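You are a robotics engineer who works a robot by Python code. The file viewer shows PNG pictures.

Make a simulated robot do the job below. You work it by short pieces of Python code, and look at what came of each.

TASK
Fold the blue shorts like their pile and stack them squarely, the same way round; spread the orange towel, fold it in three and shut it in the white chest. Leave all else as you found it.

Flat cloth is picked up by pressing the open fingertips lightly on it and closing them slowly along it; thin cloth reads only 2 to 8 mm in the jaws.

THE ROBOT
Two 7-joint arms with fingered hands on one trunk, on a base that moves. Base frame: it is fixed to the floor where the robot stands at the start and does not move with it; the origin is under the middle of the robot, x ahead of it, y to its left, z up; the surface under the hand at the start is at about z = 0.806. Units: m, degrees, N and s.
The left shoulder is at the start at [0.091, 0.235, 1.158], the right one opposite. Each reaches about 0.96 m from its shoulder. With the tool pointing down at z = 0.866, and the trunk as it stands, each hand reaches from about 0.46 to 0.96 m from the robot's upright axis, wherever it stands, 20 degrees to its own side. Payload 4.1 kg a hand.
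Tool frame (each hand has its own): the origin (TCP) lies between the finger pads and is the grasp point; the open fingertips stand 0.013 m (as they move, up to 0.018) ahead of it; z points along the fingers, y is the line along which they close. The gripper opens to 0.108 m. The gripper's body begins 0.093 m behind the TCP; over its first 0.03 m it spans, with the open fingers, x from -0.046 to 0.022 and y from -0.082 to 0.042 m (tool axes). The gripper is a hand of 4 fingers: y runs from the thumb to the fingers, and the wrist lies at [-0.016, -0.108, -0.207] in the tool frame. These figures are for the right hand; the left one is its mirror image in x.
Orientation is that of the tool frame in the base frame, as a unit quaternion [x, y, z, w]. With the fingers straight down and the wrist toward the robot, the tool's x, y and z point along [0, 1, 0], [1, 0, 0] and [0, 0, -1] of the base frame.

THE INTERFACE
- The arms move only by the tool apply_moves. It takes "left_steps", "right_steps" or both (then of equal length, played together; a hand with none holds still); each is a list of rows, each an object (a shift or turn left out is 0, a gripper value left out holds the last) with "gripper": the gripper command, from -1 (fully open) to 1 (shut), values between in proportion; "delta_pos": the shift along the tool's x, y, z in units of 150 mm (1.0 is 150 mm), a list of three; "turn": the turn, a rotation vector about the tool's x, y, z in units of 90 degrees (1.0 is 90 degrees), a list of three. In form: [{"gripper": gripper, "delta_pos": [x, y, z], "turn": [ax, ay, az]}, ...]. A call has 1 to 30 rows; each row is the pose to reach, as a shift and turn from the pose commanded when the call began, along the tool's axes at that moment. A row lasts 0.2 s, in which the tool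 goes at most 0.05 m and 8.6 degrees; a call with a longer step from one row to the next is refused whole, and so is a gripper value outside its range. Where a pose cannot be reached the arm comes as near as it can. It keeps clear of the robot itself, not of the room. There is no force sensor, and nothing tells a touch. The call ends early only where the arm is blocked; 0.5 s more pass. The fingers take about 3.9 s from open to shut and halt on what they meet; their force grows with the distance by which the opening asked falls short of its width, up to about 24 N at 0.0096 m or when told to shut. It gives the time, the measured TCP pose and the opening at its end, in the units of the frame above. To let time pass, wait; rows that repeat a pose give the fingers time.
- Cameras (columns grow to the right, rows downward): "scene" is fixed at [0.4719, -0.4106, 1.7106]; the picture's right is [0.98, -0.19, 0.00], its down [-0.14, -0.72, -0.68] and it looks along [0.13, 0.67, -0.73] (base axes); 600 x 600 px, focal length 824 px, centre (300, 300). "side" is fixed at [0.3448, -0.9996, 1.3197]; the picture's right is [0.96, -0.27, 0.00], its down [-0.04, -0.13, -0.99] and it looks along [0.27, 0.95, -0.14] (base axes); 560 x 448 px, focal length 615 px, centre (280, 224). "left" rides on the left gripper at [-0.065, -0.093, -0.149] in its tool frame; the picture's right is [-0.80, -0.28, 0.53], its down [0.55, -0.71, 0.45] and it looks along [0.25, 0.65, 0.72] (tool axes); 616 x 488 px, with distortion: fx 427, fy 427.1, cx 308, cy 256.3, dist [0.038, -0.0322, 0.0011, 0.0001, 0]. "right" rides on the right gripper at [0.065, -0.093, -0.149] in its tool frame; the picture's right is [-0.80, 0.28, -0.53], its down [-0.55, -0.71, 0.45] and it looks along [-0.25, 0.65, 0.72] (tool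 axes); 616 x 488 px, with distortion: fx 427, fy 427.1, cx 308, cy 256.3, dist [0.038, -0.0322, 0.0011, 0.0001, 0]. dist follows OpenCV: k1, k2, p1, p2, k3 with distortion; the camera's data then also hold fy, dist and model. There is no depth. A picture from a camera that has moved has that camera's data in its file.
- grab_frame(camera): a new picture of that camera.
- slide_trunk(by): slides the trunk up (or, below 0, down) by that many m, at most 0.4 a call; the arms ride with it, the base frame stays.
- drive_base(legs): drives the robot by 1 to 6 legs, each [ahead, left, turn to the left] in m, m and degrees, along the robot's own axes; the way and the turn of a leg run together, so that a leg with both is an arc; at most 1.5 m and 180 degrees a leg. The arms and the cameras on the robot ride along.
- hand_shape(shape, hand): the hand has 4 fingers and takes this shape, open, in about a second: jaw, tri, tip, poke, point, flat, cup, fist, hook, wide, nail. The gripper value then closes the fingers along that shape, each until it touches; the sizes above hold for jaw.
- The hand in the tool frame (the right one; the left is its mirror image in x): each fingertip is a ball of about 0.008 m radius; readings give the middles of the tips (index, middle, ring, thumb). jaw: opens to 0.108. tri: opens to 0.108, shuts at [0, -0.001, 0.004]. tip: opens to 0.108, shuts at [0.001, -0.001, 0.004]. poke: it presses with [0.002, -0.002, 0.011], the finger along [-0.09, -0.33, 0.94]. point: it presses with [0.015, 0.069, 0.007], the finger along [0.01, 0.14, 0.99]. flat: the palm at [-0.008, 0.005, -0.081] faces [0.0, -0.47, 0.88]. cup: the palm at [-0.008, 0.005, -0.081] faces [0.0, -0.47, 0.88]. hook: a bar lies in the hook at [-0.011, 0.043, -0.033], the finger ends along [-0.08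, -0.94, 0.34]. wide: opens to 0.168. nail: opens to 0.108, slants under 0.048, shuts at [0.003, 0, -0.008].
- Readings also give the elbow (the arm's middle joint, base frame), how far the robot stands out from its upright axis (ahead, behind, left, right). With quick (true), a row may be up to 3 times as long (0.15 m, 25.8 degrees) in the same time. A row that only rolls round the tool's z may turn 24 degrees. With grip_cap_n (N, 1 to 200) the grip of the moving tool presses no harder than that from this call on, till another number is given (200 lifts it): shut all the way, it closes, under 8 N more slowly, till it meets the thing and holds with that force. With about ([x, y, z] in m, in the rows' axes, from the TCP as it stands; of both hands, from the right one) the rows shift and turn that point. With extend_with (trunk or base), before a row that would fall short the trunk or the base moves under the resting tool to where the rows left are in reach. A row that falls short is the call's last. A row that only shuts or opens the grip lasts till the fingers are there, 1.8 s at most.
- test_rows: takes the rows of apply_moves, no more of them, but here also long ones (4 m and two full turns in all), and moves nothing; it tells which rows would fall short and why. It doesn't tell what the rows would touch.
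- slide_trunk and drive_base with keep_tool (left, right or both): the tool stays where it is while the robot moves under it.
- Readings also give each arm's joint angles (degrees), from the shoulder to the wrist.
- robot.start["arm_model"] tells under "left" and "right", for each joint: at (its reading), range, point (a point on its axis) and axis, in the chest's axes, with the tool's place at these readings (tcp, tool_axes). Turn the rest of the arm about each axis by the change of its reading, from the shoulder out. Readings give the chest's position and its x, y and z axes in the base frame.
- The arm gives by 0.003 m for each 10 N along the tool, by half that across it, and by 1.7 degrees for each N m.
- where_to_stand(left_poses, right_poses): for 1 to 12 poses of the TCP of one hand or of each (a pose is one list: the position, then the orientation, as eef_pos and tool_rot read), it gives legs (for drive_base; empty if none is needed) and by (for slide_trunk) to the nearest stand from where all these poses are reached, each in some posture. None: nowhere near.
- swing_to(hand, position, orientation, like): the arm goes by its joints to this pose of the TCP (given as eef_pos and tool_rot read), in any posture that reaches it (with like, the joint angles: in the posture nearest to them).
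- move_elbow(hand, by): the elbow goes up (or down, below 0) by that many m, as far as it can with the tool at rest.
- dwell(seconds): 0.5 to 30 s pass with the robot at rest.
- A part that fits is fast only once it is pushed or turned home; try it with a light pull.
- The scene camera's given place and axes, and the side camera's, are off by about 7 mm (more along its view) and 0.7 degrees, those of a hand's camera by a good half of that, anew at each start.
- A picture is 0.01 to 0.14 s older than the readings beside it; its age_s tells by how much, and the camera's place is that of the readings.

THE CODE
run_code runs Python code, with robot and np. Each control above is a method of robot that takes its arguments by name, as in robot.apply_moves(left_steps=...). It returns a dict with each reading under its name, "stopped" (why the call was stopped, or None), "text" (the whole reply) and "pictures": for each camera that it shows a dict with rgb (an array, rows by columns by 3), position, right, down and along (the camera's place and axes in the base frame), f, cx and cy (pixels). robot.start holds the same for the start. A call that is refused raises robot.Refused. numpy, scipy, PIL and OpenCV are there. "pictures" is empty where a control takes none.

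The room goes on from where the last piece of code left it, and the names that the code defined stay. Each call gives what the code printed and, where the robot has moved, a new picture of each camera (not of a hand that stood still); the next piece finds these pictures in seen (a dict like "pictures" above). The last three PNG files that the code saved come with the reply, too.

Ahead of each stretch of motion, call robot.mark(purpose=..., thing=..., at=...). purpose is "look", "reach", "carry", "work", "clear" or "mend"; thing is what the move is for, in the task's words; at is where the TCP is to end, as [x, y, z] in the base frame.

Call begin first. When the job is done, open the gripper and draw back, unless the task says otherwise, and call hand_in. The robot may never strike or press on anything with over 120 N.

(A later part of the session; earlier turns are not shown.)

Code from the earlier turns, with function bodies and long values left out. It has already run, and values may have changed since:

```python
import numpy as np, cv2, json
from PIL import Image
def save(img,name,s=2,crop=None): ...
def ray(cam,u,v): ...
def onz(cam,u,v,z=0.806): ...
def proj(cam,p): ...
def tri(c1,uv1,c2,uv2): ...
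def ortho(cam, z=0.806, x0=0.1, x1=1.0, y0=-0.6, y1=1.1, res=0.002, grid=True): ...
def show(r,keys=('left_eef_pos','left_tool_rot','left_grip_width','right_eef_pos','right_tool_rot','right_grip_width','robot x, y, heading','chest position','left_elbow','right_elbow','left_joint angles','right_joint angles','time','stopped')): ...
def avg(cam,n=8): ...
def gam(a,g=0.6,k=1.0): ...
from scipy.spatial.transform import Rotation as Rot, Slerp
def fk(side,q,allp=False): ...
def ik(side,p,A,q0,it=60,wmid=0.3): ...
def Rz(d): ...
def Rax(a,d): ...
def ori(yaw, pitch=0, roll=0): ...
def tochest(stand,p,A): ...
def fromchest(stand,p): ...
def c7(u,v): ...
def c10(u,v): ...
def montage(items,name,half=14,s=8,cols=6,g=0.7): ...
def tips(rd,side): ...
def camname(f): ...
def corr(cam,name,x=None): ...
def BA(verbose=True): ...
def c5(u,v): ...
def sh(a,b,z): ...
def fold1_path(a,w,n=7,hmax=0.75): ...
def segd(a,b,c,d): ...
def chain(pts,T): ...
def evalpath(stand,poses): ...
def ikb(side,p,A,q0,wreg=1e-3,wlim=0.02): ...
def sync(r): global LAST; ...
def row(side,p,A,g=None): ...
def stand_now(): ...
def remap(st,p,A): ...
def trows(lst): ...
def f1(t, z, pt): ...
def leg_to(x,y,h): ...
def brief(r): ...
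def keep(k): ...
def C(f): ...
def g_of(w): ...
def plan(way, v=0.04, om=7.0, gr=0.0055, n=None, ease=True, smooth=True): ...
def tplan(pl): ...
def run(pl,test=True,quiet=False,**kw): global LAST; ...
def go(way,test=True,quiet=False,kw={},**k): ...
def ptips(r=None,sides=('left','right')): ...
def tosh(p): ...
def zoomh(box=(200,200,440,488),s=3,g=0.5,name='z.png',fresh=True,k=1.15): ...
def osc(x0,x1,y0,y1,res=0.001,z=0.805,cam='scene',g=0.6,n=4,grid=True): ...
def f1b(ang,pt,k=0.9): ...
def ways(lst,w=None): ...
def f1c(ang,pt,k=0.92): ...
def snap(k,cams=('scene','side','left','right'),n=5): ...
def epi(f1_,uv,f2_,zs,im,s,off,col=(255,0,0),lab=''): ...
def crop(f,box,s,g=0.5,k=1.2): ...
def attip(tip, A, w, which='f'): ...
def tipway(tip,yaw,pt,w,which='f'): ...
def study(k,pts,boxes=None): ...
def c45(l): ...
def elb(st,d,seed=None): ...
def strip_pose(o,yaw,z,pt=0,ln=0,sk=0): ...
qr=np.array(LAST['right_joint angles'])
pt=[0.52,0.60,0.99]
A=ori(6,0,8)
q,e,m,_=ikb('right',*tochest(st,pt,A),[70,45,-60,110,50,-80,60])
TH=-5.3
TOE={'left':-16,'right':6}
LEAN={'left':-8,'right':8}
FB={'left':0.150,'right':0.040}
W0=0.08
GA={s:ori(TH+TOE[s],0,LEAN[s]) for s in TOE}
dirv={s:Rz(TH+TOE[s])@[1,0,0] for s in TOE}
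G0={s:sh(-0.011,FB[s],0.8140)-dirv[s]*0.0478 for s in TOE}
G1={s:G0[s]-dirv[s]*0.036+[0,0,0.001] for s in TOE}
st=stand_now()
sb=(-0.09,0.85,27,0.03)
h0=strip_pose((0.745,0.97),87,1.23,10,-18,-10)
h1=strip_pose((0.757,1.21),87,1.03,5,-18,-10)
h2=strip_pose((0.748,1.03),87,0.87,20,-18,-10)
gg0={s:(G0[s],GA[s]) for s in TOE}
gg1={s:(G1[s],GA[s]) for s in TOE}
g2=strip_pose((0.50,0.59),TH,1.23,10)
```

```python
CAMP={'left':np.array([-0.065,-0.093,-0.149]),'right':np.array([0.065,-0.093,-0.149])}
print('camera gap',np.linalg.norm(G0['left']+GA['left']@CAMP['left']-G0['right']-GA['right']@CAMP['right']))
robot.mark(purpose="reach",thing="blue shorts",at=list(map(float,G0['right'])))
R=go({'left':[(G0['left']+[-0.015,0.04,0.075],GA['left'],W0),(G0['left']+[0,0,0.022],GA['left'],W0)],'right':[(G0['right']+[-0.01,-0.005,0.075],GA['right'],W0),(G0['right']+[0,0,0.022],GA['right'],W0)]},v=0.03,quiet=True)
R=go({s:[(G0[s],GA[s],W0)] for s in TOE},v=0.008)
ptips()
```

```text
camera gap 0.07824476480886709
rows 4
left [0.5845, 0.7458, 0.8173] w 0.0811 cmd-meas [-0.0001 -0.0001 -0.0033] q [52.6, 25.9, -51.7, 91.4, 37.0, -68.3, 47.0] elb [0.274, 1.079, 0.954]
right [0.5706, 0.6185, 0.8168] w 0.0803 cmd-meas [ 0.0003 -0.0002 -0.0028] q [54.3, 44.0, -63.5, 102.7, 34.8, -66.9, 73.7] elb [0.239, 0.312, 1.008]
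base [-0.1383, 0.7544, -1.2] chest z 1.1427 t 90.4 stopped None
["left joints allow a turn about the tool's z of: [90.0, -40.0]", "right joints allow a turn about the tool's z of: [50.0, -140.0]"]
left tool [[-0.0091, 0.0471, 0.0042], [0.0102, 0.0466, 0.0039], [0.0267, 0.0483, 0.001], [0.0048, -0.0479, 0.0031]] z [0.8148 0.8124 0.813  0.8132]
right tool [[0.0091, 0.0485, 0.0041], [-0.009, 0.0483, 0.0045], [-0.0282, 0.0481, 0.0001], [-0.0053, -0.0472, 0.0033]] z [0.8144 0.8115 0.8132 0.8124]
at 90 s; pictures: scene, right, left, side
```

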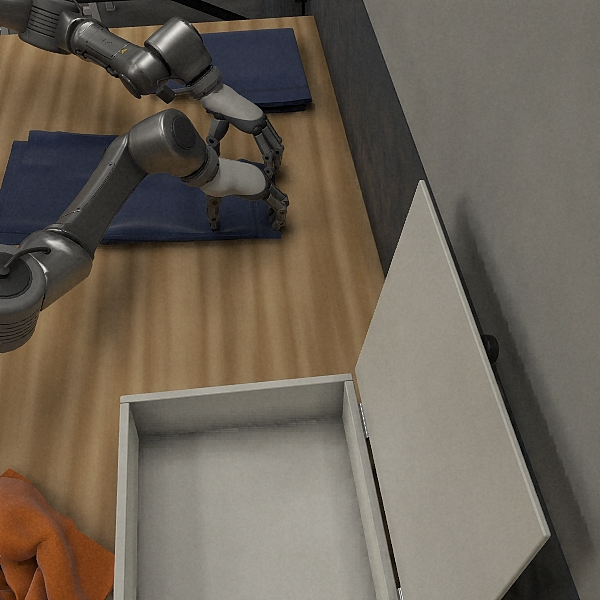

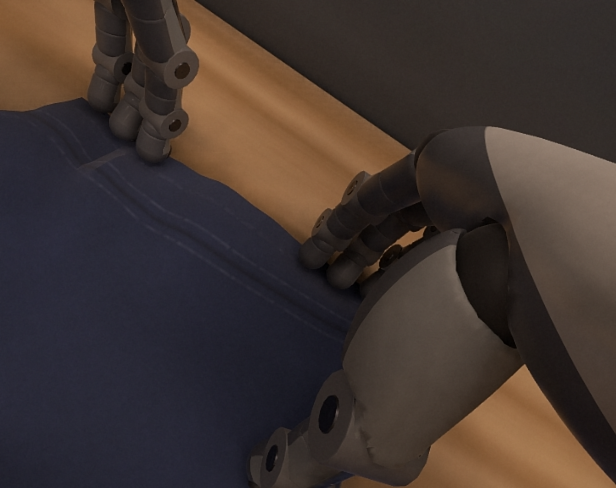

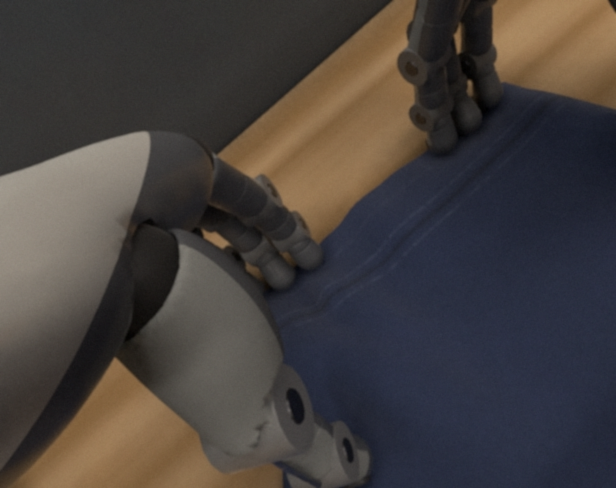

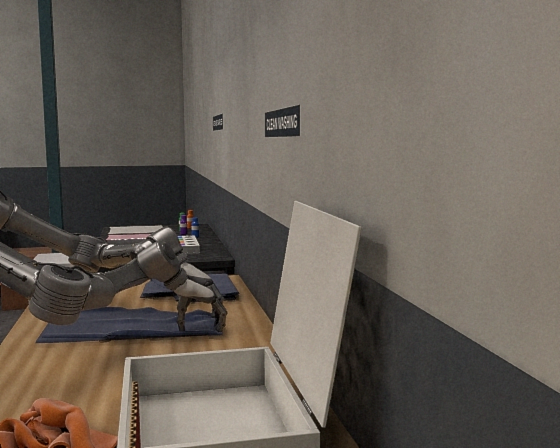

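```python
robot.mark(purpose="work",thing="blue shorts",at=list(map(float,G1['right'])))
R=go({s:[(G0[s]+(G1[s]-G0[s])*0.75+[0,0,-0.0007],GA[s],0.024),(G1[s]+[0,0,0.0005],GA[s],0.0)] for s in TOE},gr=0.0045,ease=False,kw=dict(grip_cap_n=18))
ptips(); zoomh((100,60,440,488),2)
```

```text
rows 18
left [0.5508, 0.7563, 0.8184] w 0.0163 cmd-meas [ 0.      0.0025 -0.0029] q [49.2, 28.5, -51.2, 99.7, 35.3, -71.3, 49.5] elb [0.258, 1.102, 0.942]
right [0.5357, 0.6198, 0.8188] w 0.0139 cmd-meas [-0.0008 -0.002  -0.0033] q [51.6, 46.0, -63.0, 110.0, 32.2, -70.0, 76.7] elb [0.224, 0.297, 1.002]
base [-0.1383, 0.7544, -1.2] chest z 1.1426 t 94.4 stopped None
["left joints allow a turn about the tool's z of: [120.0, -50.0]", "right joints allow a turn about the tool's z of: [110.0, -220.0]"]
left tool [[-0.0093, 0.0154, 0.0039], [0.0104, 0.0181, 0.0047], [0.0283, 0.0132, 0.0016], [-0.0015, -0.0043, 0.0002]] z [0.816  0.8124 0.8129 0.8184]
right tool [[0.008, 0.0142, 0.0042], [-0.0093, 0.0147, 0.0043], [-0.027, 0.0124, 0.001], [0.0019, -0.0065, 0.0001]] z [0.8159 0.8134 0.8141 0.8189]
at 94 s; pictures: scene, right, left, side, z.png
```

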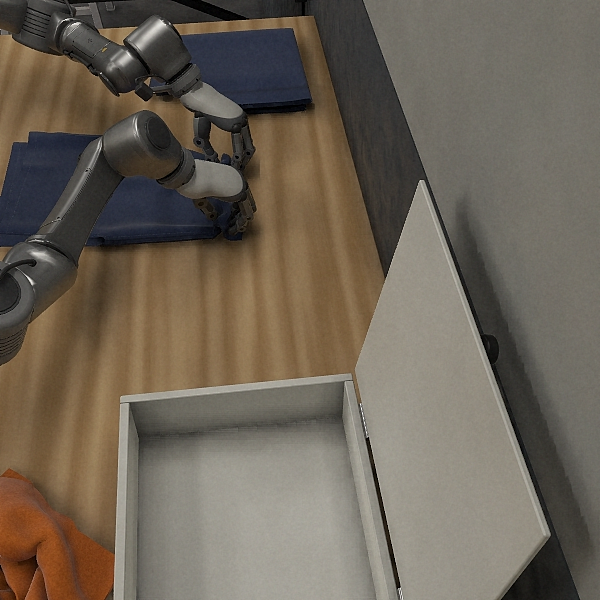

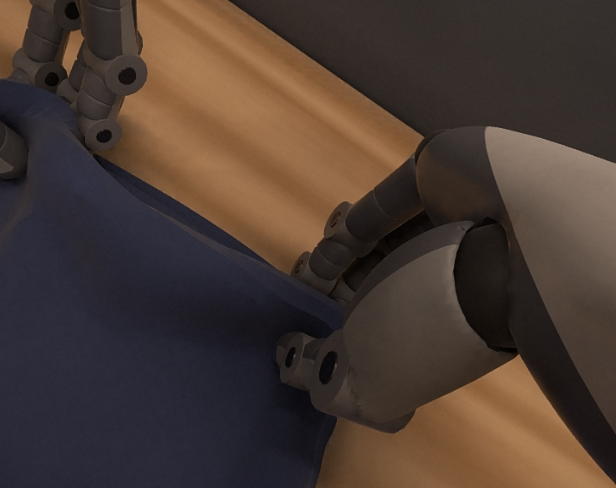

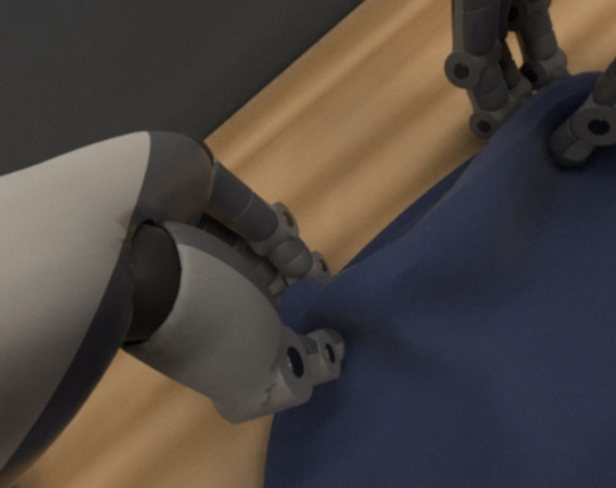

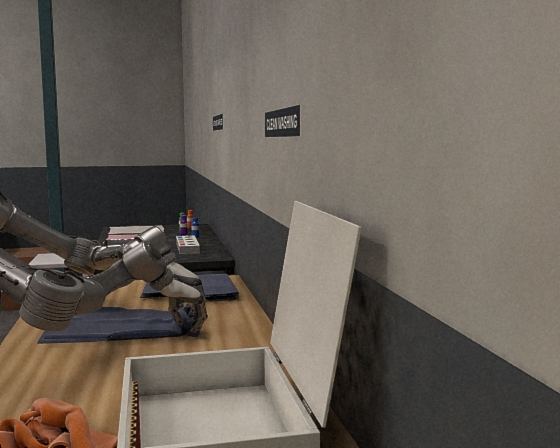

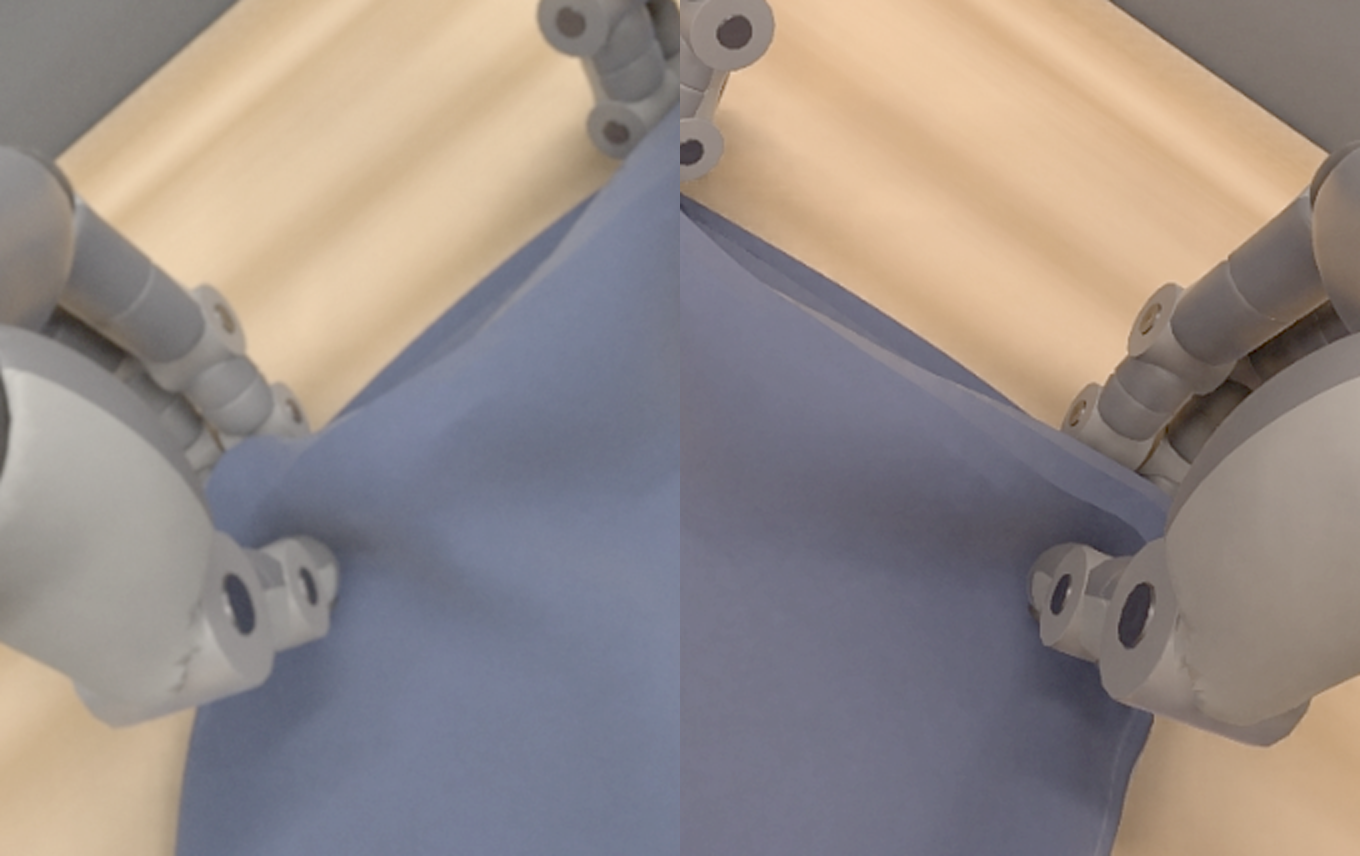

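```python
def sp(o,yaw,z,pt=0,ln=0,sk=0): return strip_pose(o,yaw,z,pt,ln,sk)
o1=sh(-0.093,0,0)[:2]; print(o1)
u=sp(o1+[-0.02,0.002],TH,0.93,3)
robot.mark(purpose="carry",thing="blue shorts",at=list(map(float,u['right'][0])))
R=go(ways([sp(o1+[-0.002,0],TH,0.835),u]),v=0.018)
ptips()
save(gam(avg('side',4)['rgb'],0.5,1.2),'s.png',5,(20,240,260,360))
```

```text
[0.5334 0.5866]
rows 8
left [0.529, 0.7593, 0.9296] w 0.0096 cmd-meas [0.0004 0.0016 0.0004] q [55.1, 32.3, -46.6, 111.5, 39.8, -82.8, 54.6] elb [0.28, 1.115, 0.987]
right [0.516, 0.6213, 0.9295] w 0.0093 cmd-meas [ 0.0003 -0.0016  0.0005] q [59.1, 51.3, -58.8, 121.1, 39.8, -79.7, 79.4] elb [0.236, 0.281, 1.061]
base [-0.1383, 0.7544, -1.2] chest z 1.1433 t 96.5 stopped None
["left joints allow a turn about the tool's z of: [210.0, -60.0]", "right joints allow a turn about the tool's z of: [100.0, -230.0]"]
left tool [[-0.009, 0.013, 0.0047], [0.0088, 0.0162, 0.0052], [0.0276, 0.0079, 0.0002], [-0.0014, -0.0059, 0.0008]] z [0.9268 0.9241 0.9263 0.9287]
right tool [[0.0089, 0.0133, 0.0048], [-0.0096, 0.013, 0.0047], [-0.0263, 0.0091, 0.0014], [0.0007, -0.0071, 0.0007]] z [0.9266 0.9243 0.9252 0.9285]
at 97 s; pictures: scene, right, left, side, s.png
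```

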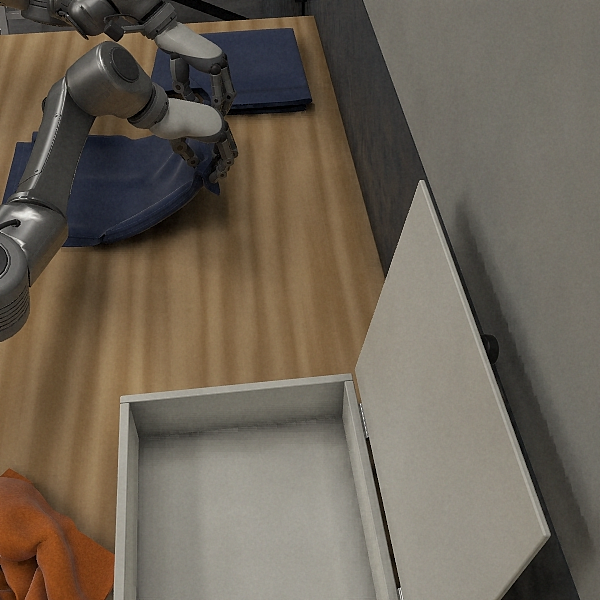

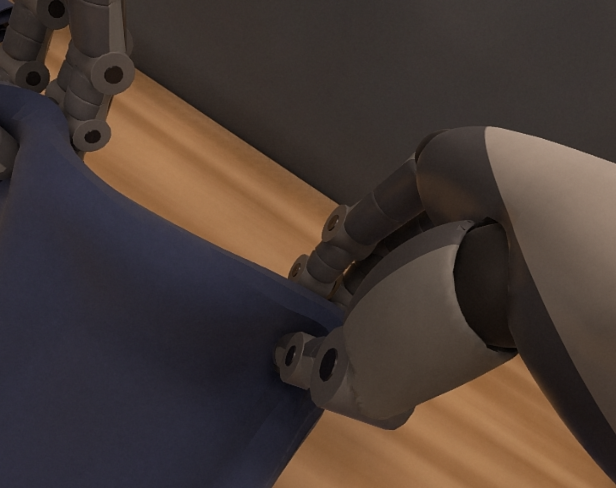

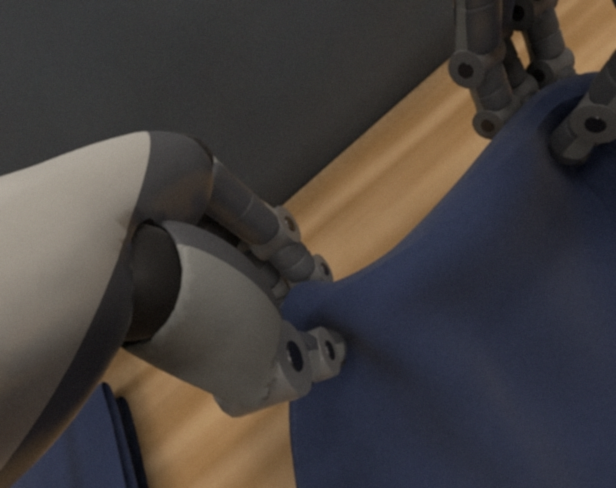

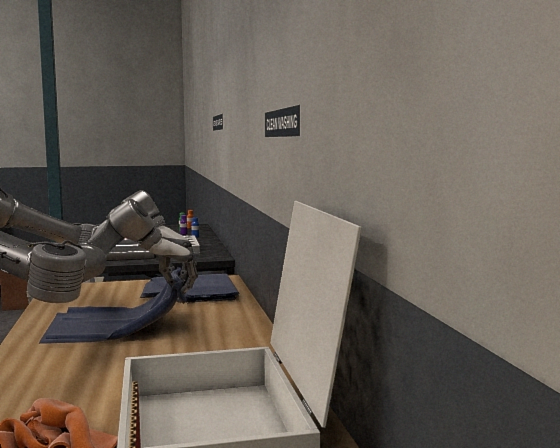

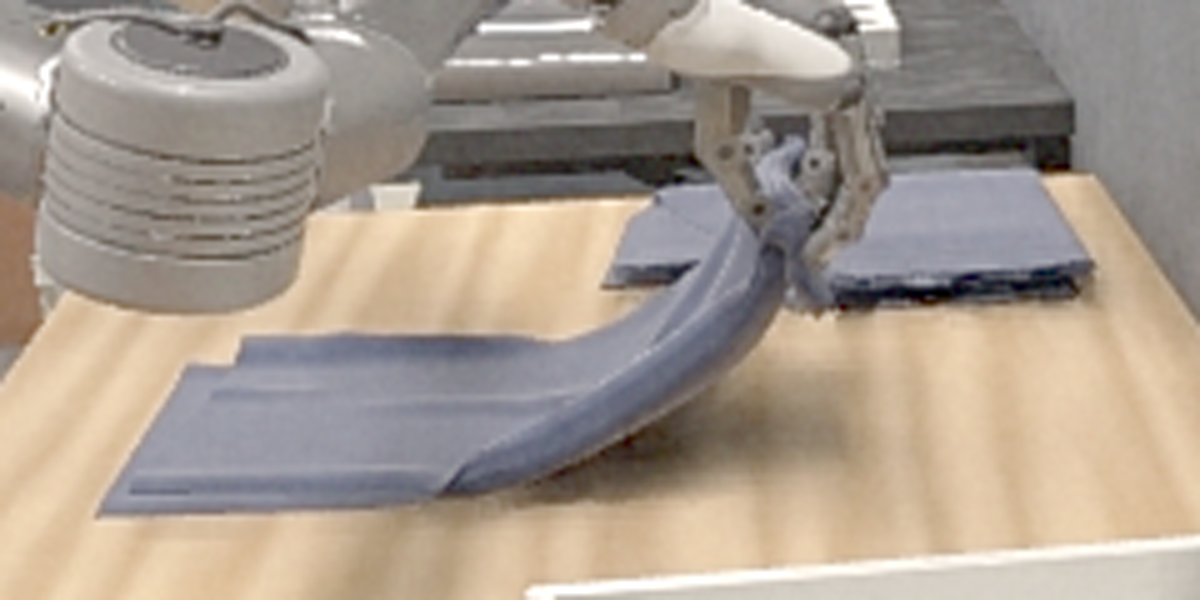

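```python
u=sp((0.49,0.59),TH+6,1.245,10,-3,-2)
robot.mark(purpose="carry",thing="blue shorts",at=list(map(float,u['right'][0])))
R=go(ways([sp((0.475,0.592),TH,1.08,7),u]),v=0.03)
ptips()
```

```text
rows 12
left [0.4882, 0.7622, 1.2434] w 0.0096 cmd-meas [-0.0003  0.0009  0.0016] q [86.4, 41.0, -36.2, 114.1, 64.7, -98.9, 66.2] elb [0.322, 1.109, 1.206]
right [0.4891, 0.6241, 1.2442] w 0.0092 cmd-meas [ 0.0005 -0.0029  0.0008] q [88.9, 56.0, -42.8, 117.9, 70.0, -97.3, 70.3] elb [0.259, 0.305, 1.246]
base [-0.1384, 0.7544, -1.2] chest z 1.1426 t 99.4 stopped None
["left joints allow a turn about the tool's z of: [140.0, -70.0]", "right joints allow a turn about the tool's z of: [150.0, -150.0]"]
left tool [[-0.009, 0.013, 0.0047], [0.0088, 0.0162, 0.0052], [0.0276, 0.0079, 0.0002], [-0.0014, -0.0059, 0.0008]] z [1.2424 1.24   1.2408 1.2418]
right tool [[0.0085, 0.0127, 0.0042], [-0.0105, 0.0128, 0.0049], [-0.0263, 0.0091, 0.0014], [0.0007, -0.0071, 0.0007]] z [1.2428 1.2407 1.2425 1.2424]
at 99 s; pictures: scene, right, left, side
```

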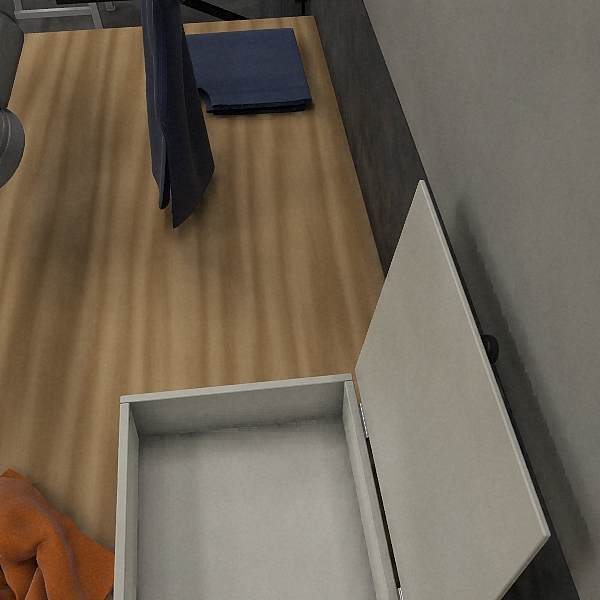

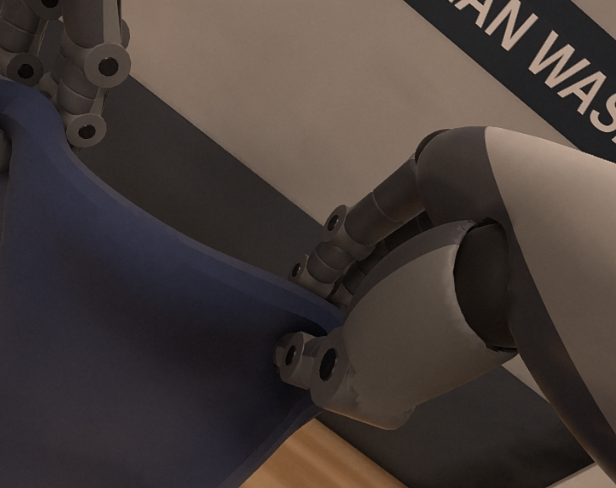

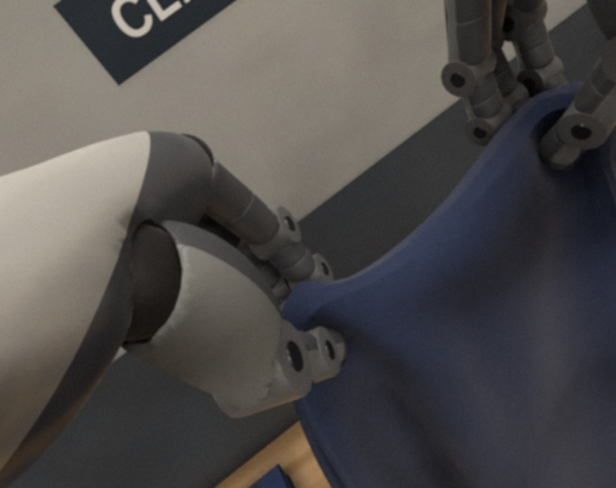

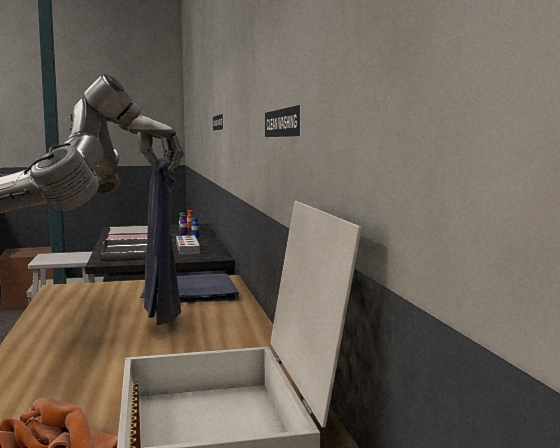

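```python
snap(14,cams=('scene','side'))
print(tri(C('sc14'),(174,228),C('sd14'),(158,325)),tri(C('sc14'),(214,168),C('sd14'),(181,312)))
robot.mark(purpose="carry",thing="blue shorts",at=[0.53,1.03,1.245])
R=robot.drive_base(legs=[leg_to(-0.09,0.85,27)]); sync(R); brief(R)
```

```text
(array([0.4578, 0.5863, 0.8403]), np.float64(0.0029185400293193164)) (array([0.5377, 0.7497, 0.8233]), np.float64(0.000392718215191927))
left [0.465, 1.1394, 1.2438] w 0.0095 cmd-meas [0. 0. 0.] q [86.4, 41.0, -36.2, 114.2, 64.5, -99.0, 66.6] elb [0.16, 1.373, 1.206]
right [0.5285, 1.0167, 1.2448] w 0.0092 cmd-meas [0. 0. 0.] q [89.0, 56.0, -42.8, 118.1, 69.8, -97.4, 70.2] elb [0.469, 0.629, 1.246]
base [-0.0864, 0.8481, 26.0] chest z 1.1427 t 105.7 stopped None
at 106 s; pictures: scene, right, left, side
```

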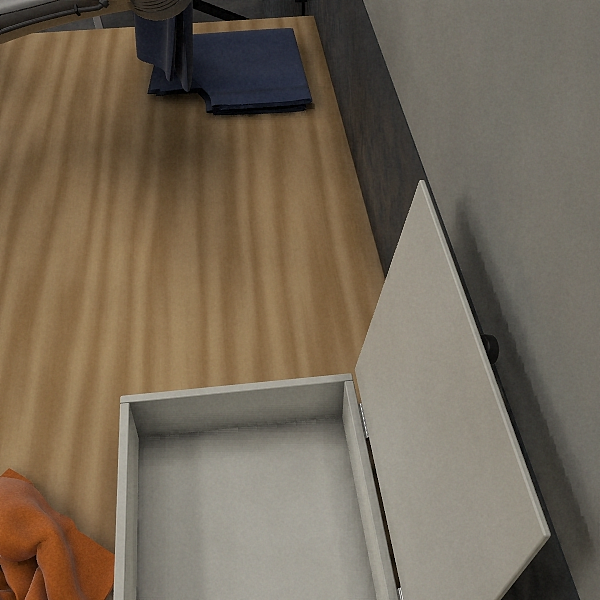

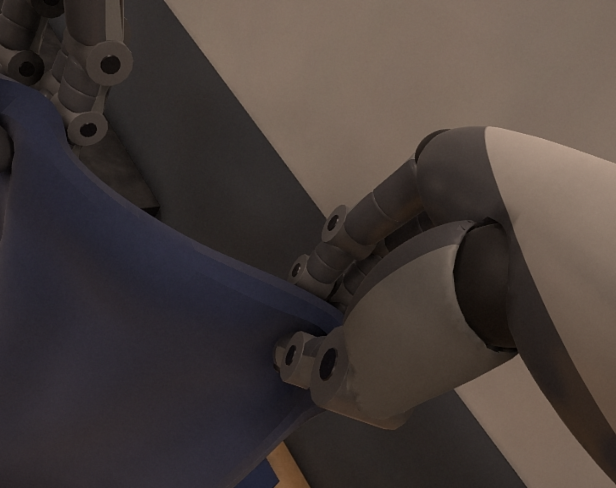

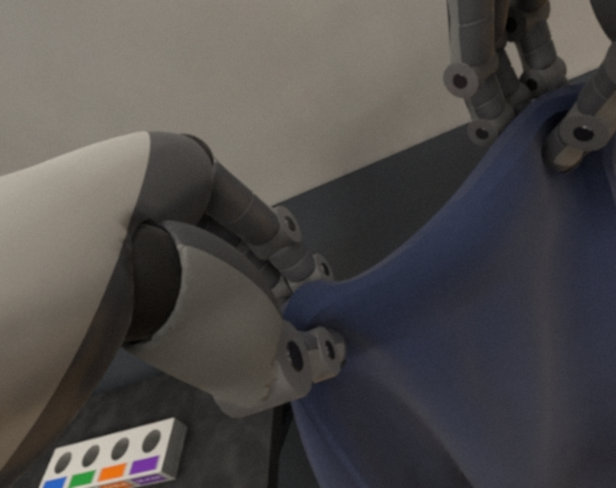

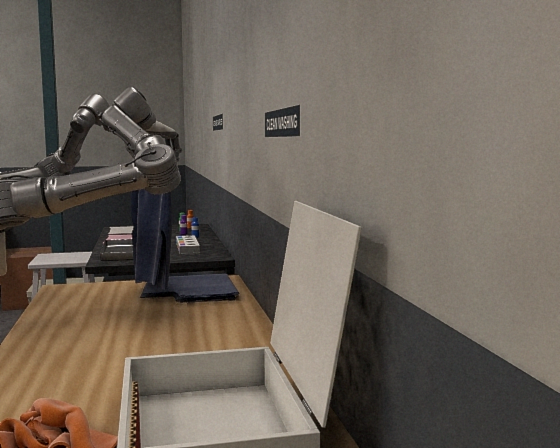

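```python
u=sp((0.742,0.94),87,1.262,10,-18,-10)
robot.mark(purpose="carry",thing="blue shorts",at=list(map(float,u['right'][0])))
R=go(ways([sp((0.60,0.965),44,1.266,10,-8,-5),sp((0.68,0.95),66,1.266,10,-13,-8),u]),v=0.022,om=5)
ptips()
```

```text
rows 12
left [0.5709, 0.9483, 1.261] w 0.0093 cmd-meas [-0.0018  0.0008  0.001 ] q [123.8, 15.3, -77.7, 83.3, 68.8, -103.1, 131.9] elb [0.22, 1.136, 1.371]
right [0.7104, 0.9409, 1.261] w 0.0092 cmd-meas [0.0004 0.0007 0.001 ] q [87.8, 55.7, -34.0, 72.6, 94.3, -86.4, -23.4] elb [0.469, 0.626, 1.243]
base [-0.0865, 0.848, 26.0] chest z 1.1428 t 108.7 stopped None
["left joints allow a turn about the tool's z of: [180.0, -30.0]", "right joints allow a turn about the tool's z of: [20.0, -30.0]"]
left tool [[-0.009, 0.013, 0.0047], [0.0093, 0.0156, 0.0034], [0.0276, 0.0079, 0.0002], [-0.0014, -0.0059, 0.0008]] z [1.2634 1.2583 1.2524 1.2593]
right tool [[0.0086, 0.0121, 0.0038], [-0.0105, 0.0128, 0.0049], [-0.0263, 0.0091, 0.0014], [0.0007, -0.0071, 0.0007]] z [1.2574 1.2599 1.2657 1.2592]
at 109 s; pictures: scene, right, left, side
```

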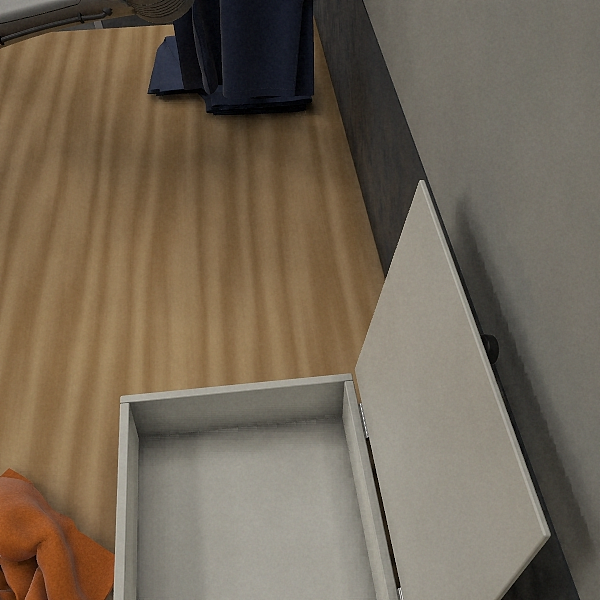

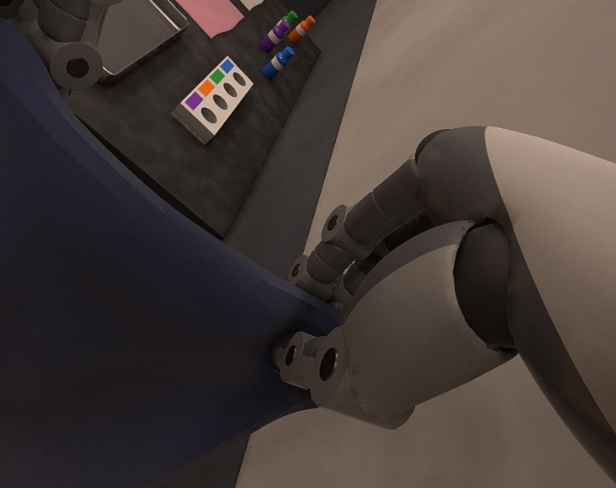

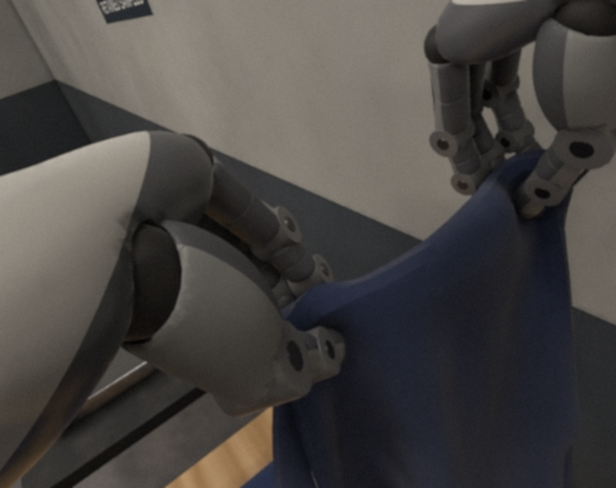

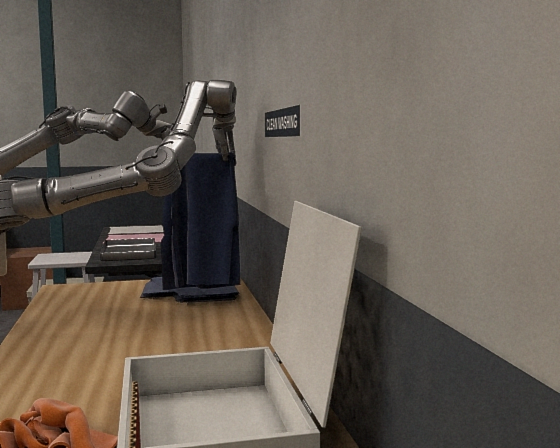

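```python
snap(15)
Image.fromarray(crop('sd15',(135,140,260,310),6,0.45,1.3)).save('s.png')
Image.fromarray(crop('sc15',(140,0,330,125),7,0.45,1.3)).save('a.png')
```

```text
at 110 s; pictures: s.png, a.png
```

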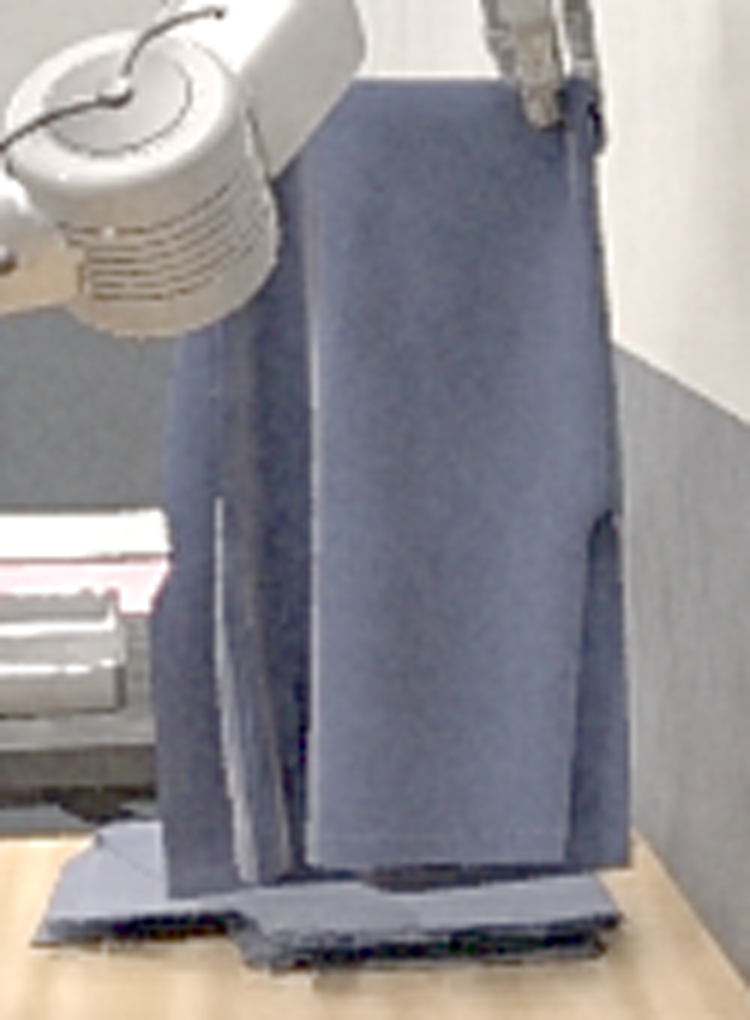

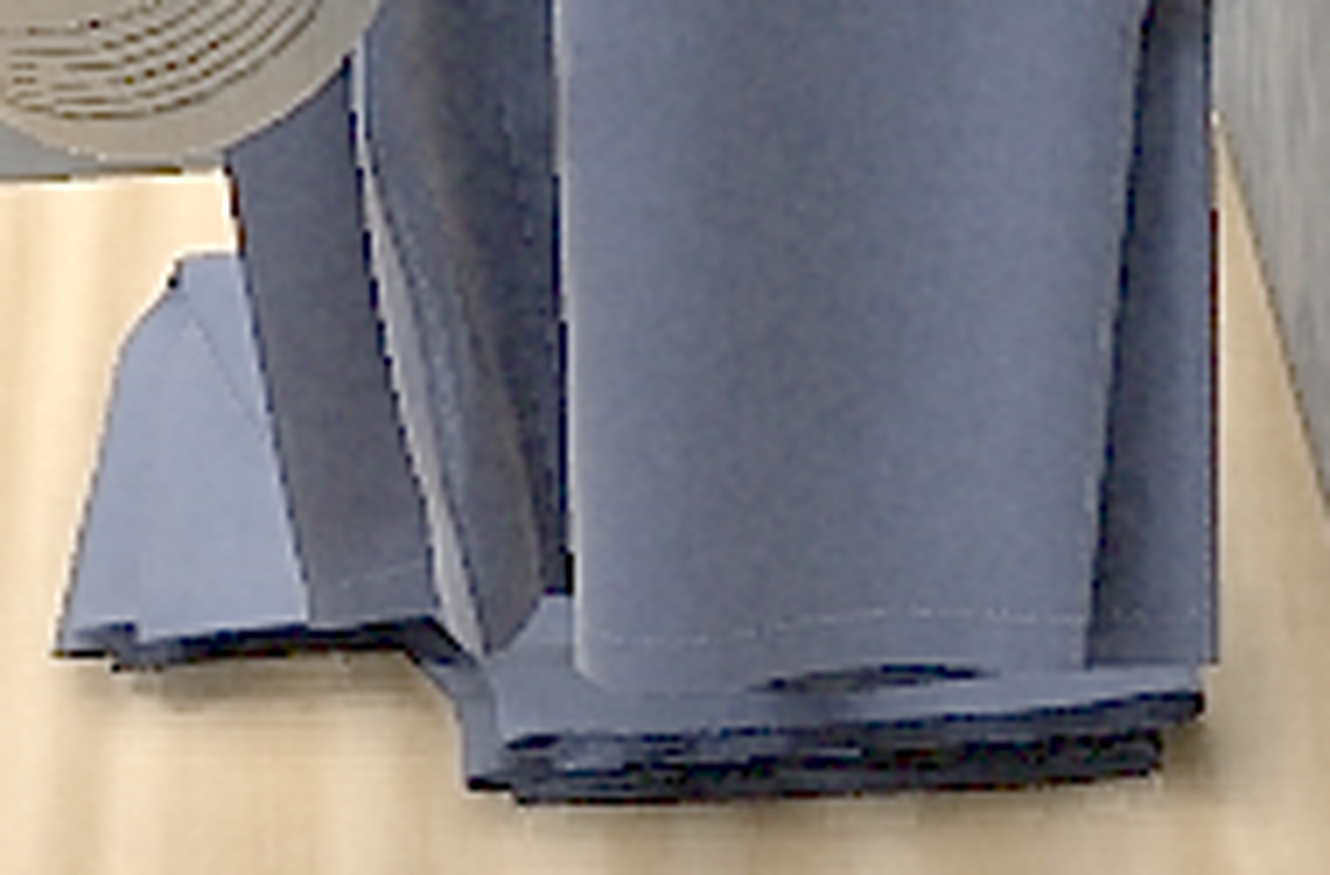

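```python
def c6(u,v): return (135+(u+.5)/6-.5,140+(v+.5)/6-.5)
def c7b(u,v): return (140+(u+.5)/7-.5,(v+.5)/7-.5)
for a_,b_ in [((1215,660),(632,866)),((1085,667),(565,860)),((590,680),(310,865)),((483,660),(247,882)),((310,620),(168,897))]:
    print(tri(C('sc15'),c7b(*a_),C('sd15'),c6(*b_)))
def pilepose(y,z,pt,ln=-15,sk=-8,dx=0): return sp((0.742+0.05*(y-0.94)+dx,y),87,z,pt,ln,sk)
lst=[pilepose(0.985,1.232,8),pilepose(1.05,1.185,5),pilepose(1.12,1.135,3),pilepose(1.19,1.09,0,-18,-10)]
print(trows([(stand_now(),d) for d in lst+[pilepose(1.23,1.06,0,-20,-12),pilepose(1.27,1.03,0,-22,-12)]]))
robot.mark(purpose="carry",thing="blue shorts",at=list(map(float,lst[-1]['right'][0])))
R=go(ways(lst),v=0.018)
```

```text
(array([0.7419, 0.8889, 0.8598]), np.float64(0.0007870204577758674))
(array([0.7048, 0.8804, 0.8676]), np.float64(0.00024760816391250165))
(array([0.5744, 0.8939, 0.8711]), np.float64(0.0029582550308448015))
(array([0.5478, 0.9353, 0.8543]), np.float64(0.0063213197078916695))
(array([0.5079, 0.9911, 0.8362]), np.float64(0.00021623956319936596))
right hand would fall short: row 4, 5, 6 (row 4: the arm is stretched; short by 0.016 m and 1.0 degrees; no clear posture reaches the last pose from here; it does with the base 0.1 m ahead and 0.0 to the left; with extend_with the robot looks for a place from which the rows are in reach)
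NOT RUN: right hand would fall short: row 18, 19 (row 18: the arm is stretched; short by 0.007 m and 0.0 degrees; the last pose is in reach with the trunk moved by 0.05 m; with extend_with the robot looks for a place from which the rows are in reach)
at 110 s; pictures: scene, side
```

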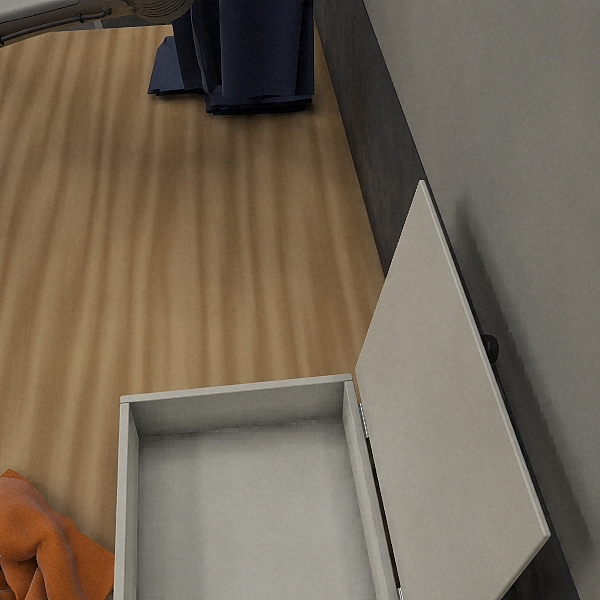

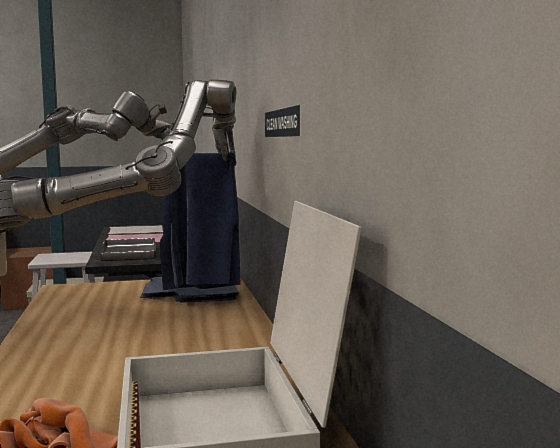

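```python
lst=[pilepose(1.0,1.252,12,-16,-9),pilepose(1.07,1.215,14,-16,-9),pilepose(1.14,1.165,16,-17,-10),pilepose(1.20,1.115,18,-18,-10)]
print(trows([(stand_now(),d) for d in lst+[pilepose(1.235,1.075,22,-20,-12),pilepose(1.27,1.04,26,-22,-12)]]))
robot.mark(purpose="carry",thing="blue shorts",at=list(map(float,lst[-1]['right'][0])))
R=go(ways(lst),v=0.018)
snap(16)
Image.fromarray(crop('sd16',(135,170,260,310),6,0.45,1.3)).save('s.png')
Image.fromarray(crop('sc16',(140,0,330,125),7,0.45,1.3)).save('a.png')
```

```text
every row is in reach
rows 19
left [0.5835, 1.2092, 1.1144] w 0.0093 cmd-meas [-0.0014 -0.0001  0.0006] q [105.9, 38.7, -94.6, 102.7, 47.4, -90.3, 134.5] elb [0.179, 1.321, 1.296]
right [0.7232, 1.2029, 1.1143] w 0.0089 cmd-meas [ 0.0006 -0.0013  0.0007] q [86.9, 26.5, -40.3, 50.8, 81.2, -62.5, -29.8] elb [0.458, 0.811, 1.178]
base [-0.0864, 0.848, 26.0] chest z 1.1427 t 114.1 stopped None
["left joints allow a turn about the tool's z of: [260.0, -30.0]", "right joints allow a turn about the tool's z of: [20.0, -10.0]"]
at 114 s; pictures: scene, right, left, side, s.png, a.png
```

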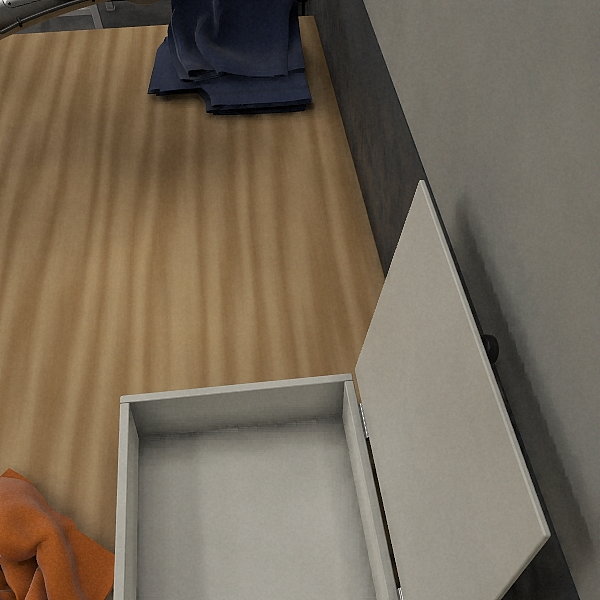

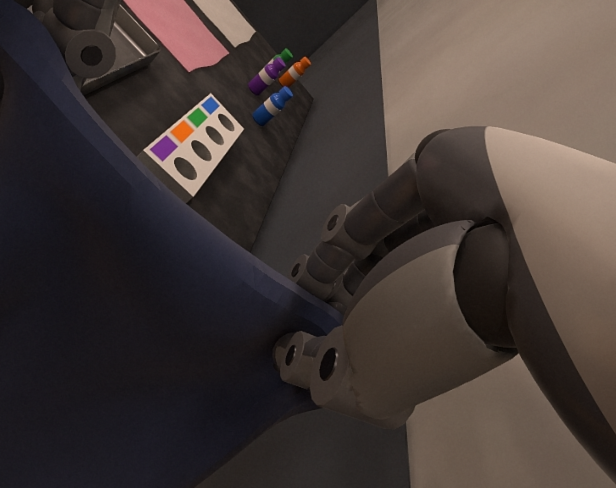

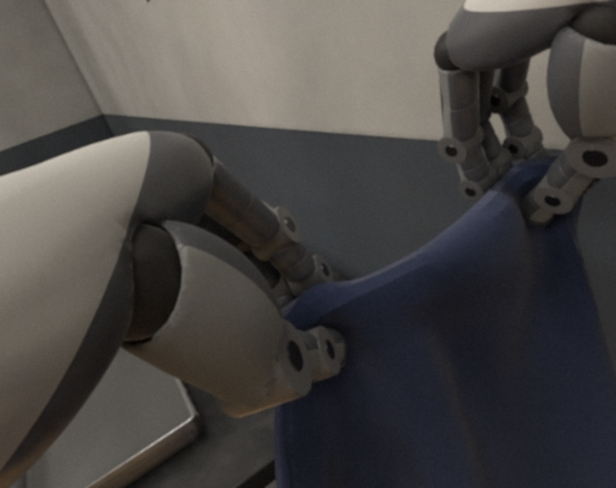

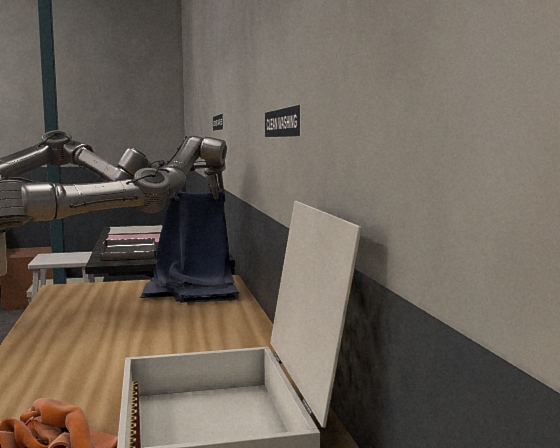

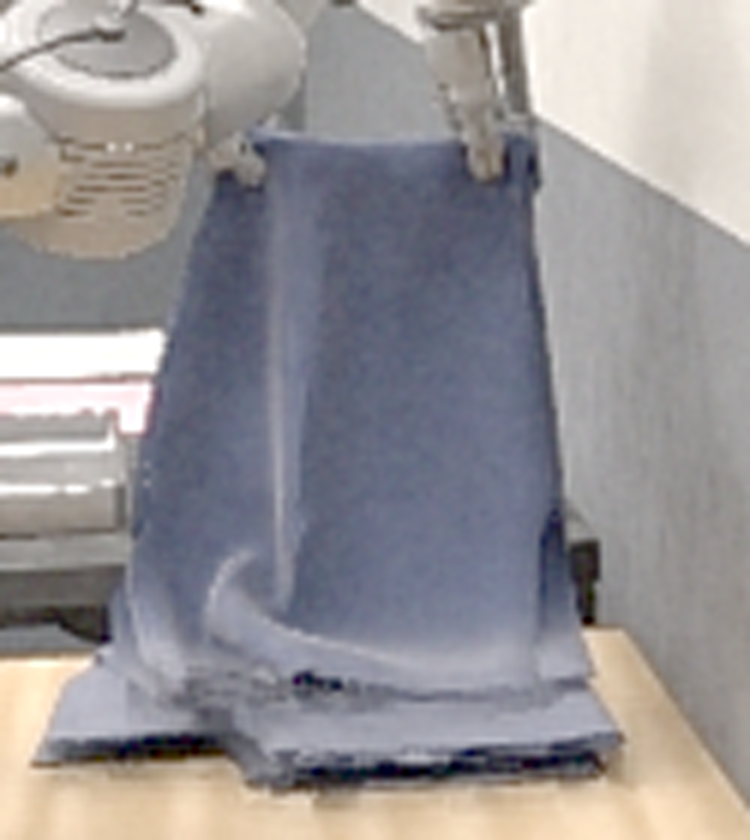

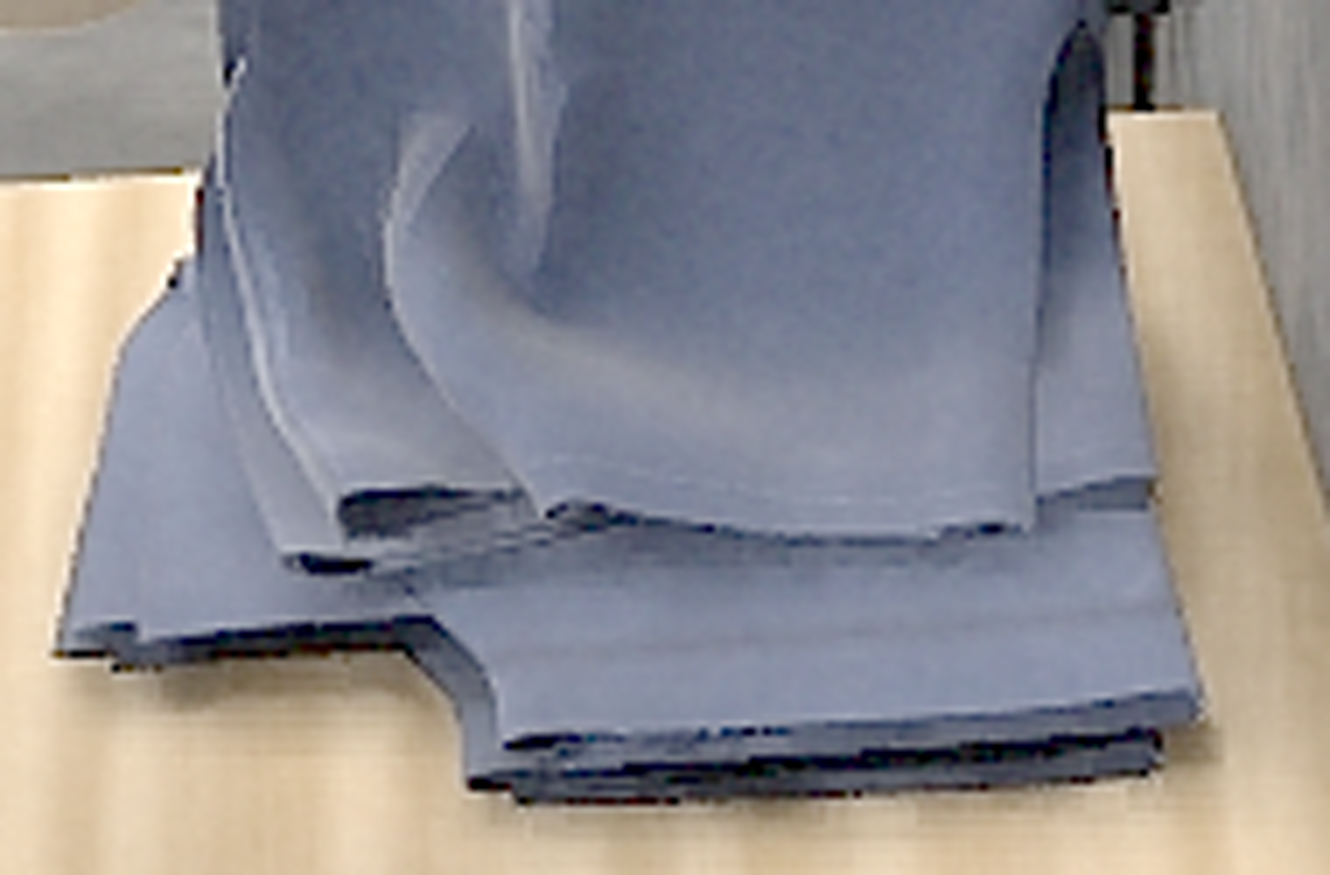

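```python
def c6b(u,v): return (135+(u+.5)/6-.5,170+(v+.5)/6-.5)
for a_,b_ in [((1152,482),(594,675)),((1030,525),(535,690)),((545,515),(295,682)),((340,500),(175,688)),((285,558),(150,705))]:
    print(tri(C('sc16'),c7b(*a_),C('sd16'),c6b(*b_)),onz(C('sc16'),*c7b(*a_),0.833))
st=stand_now()
for pt,ln,sk in [(40,-10,-8),(30,-10,-8),(40,-15,-15),(30,0,0),(35,-5,-12),(45,-20,-20),(25,-10,-5)]:
    print(pt,ln,sk,trows([(st,d) for d in [pilepose(1.185,1.05,22,-16,-10),pilepose(1.13,0.985,(22+pt)/2,ln,sk),pilepose(1.02,0.88,pt,ln,sk),pilepose(0.96,0.89,pt,ln,sk)]])[:170])
```

```text
(array([0.7482, 1.016 , 0.8367]), np.float64(0.0010953897669026844)) [0.7499 1.0218 0.833 ]
(array([0.712 , 1.0065, 0.8328]), np.float64(8.675910884334208e-05)) [0.7119 1.0062 0.833 ]
(array([0.5783, 1.0176, 0.8446]), np.float64(0.003308465025501108)) [0.578  1.0372 0.833 ]
(array([0.5194, 1.0484, 0.8381]), np.float64(0.004405469778407773)) [0.5218 1.056  0.833 ]
(array([0.5026, 1.0262, 0.8349]), np.float64(0.002367818740678432)) [0.5038 1.0289 0.833 ]
40 -10 -8 every row is in reach
30 -10 -8 every row is in reach
40 -15 -15 every row is in reach
30 0 0 every row is in reach
35 -5 -12 every row is in reach
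45 -20 -20 every row is in reach
25 -10 -5 every row is in reach
at 114 s; pictures: scene, side
```

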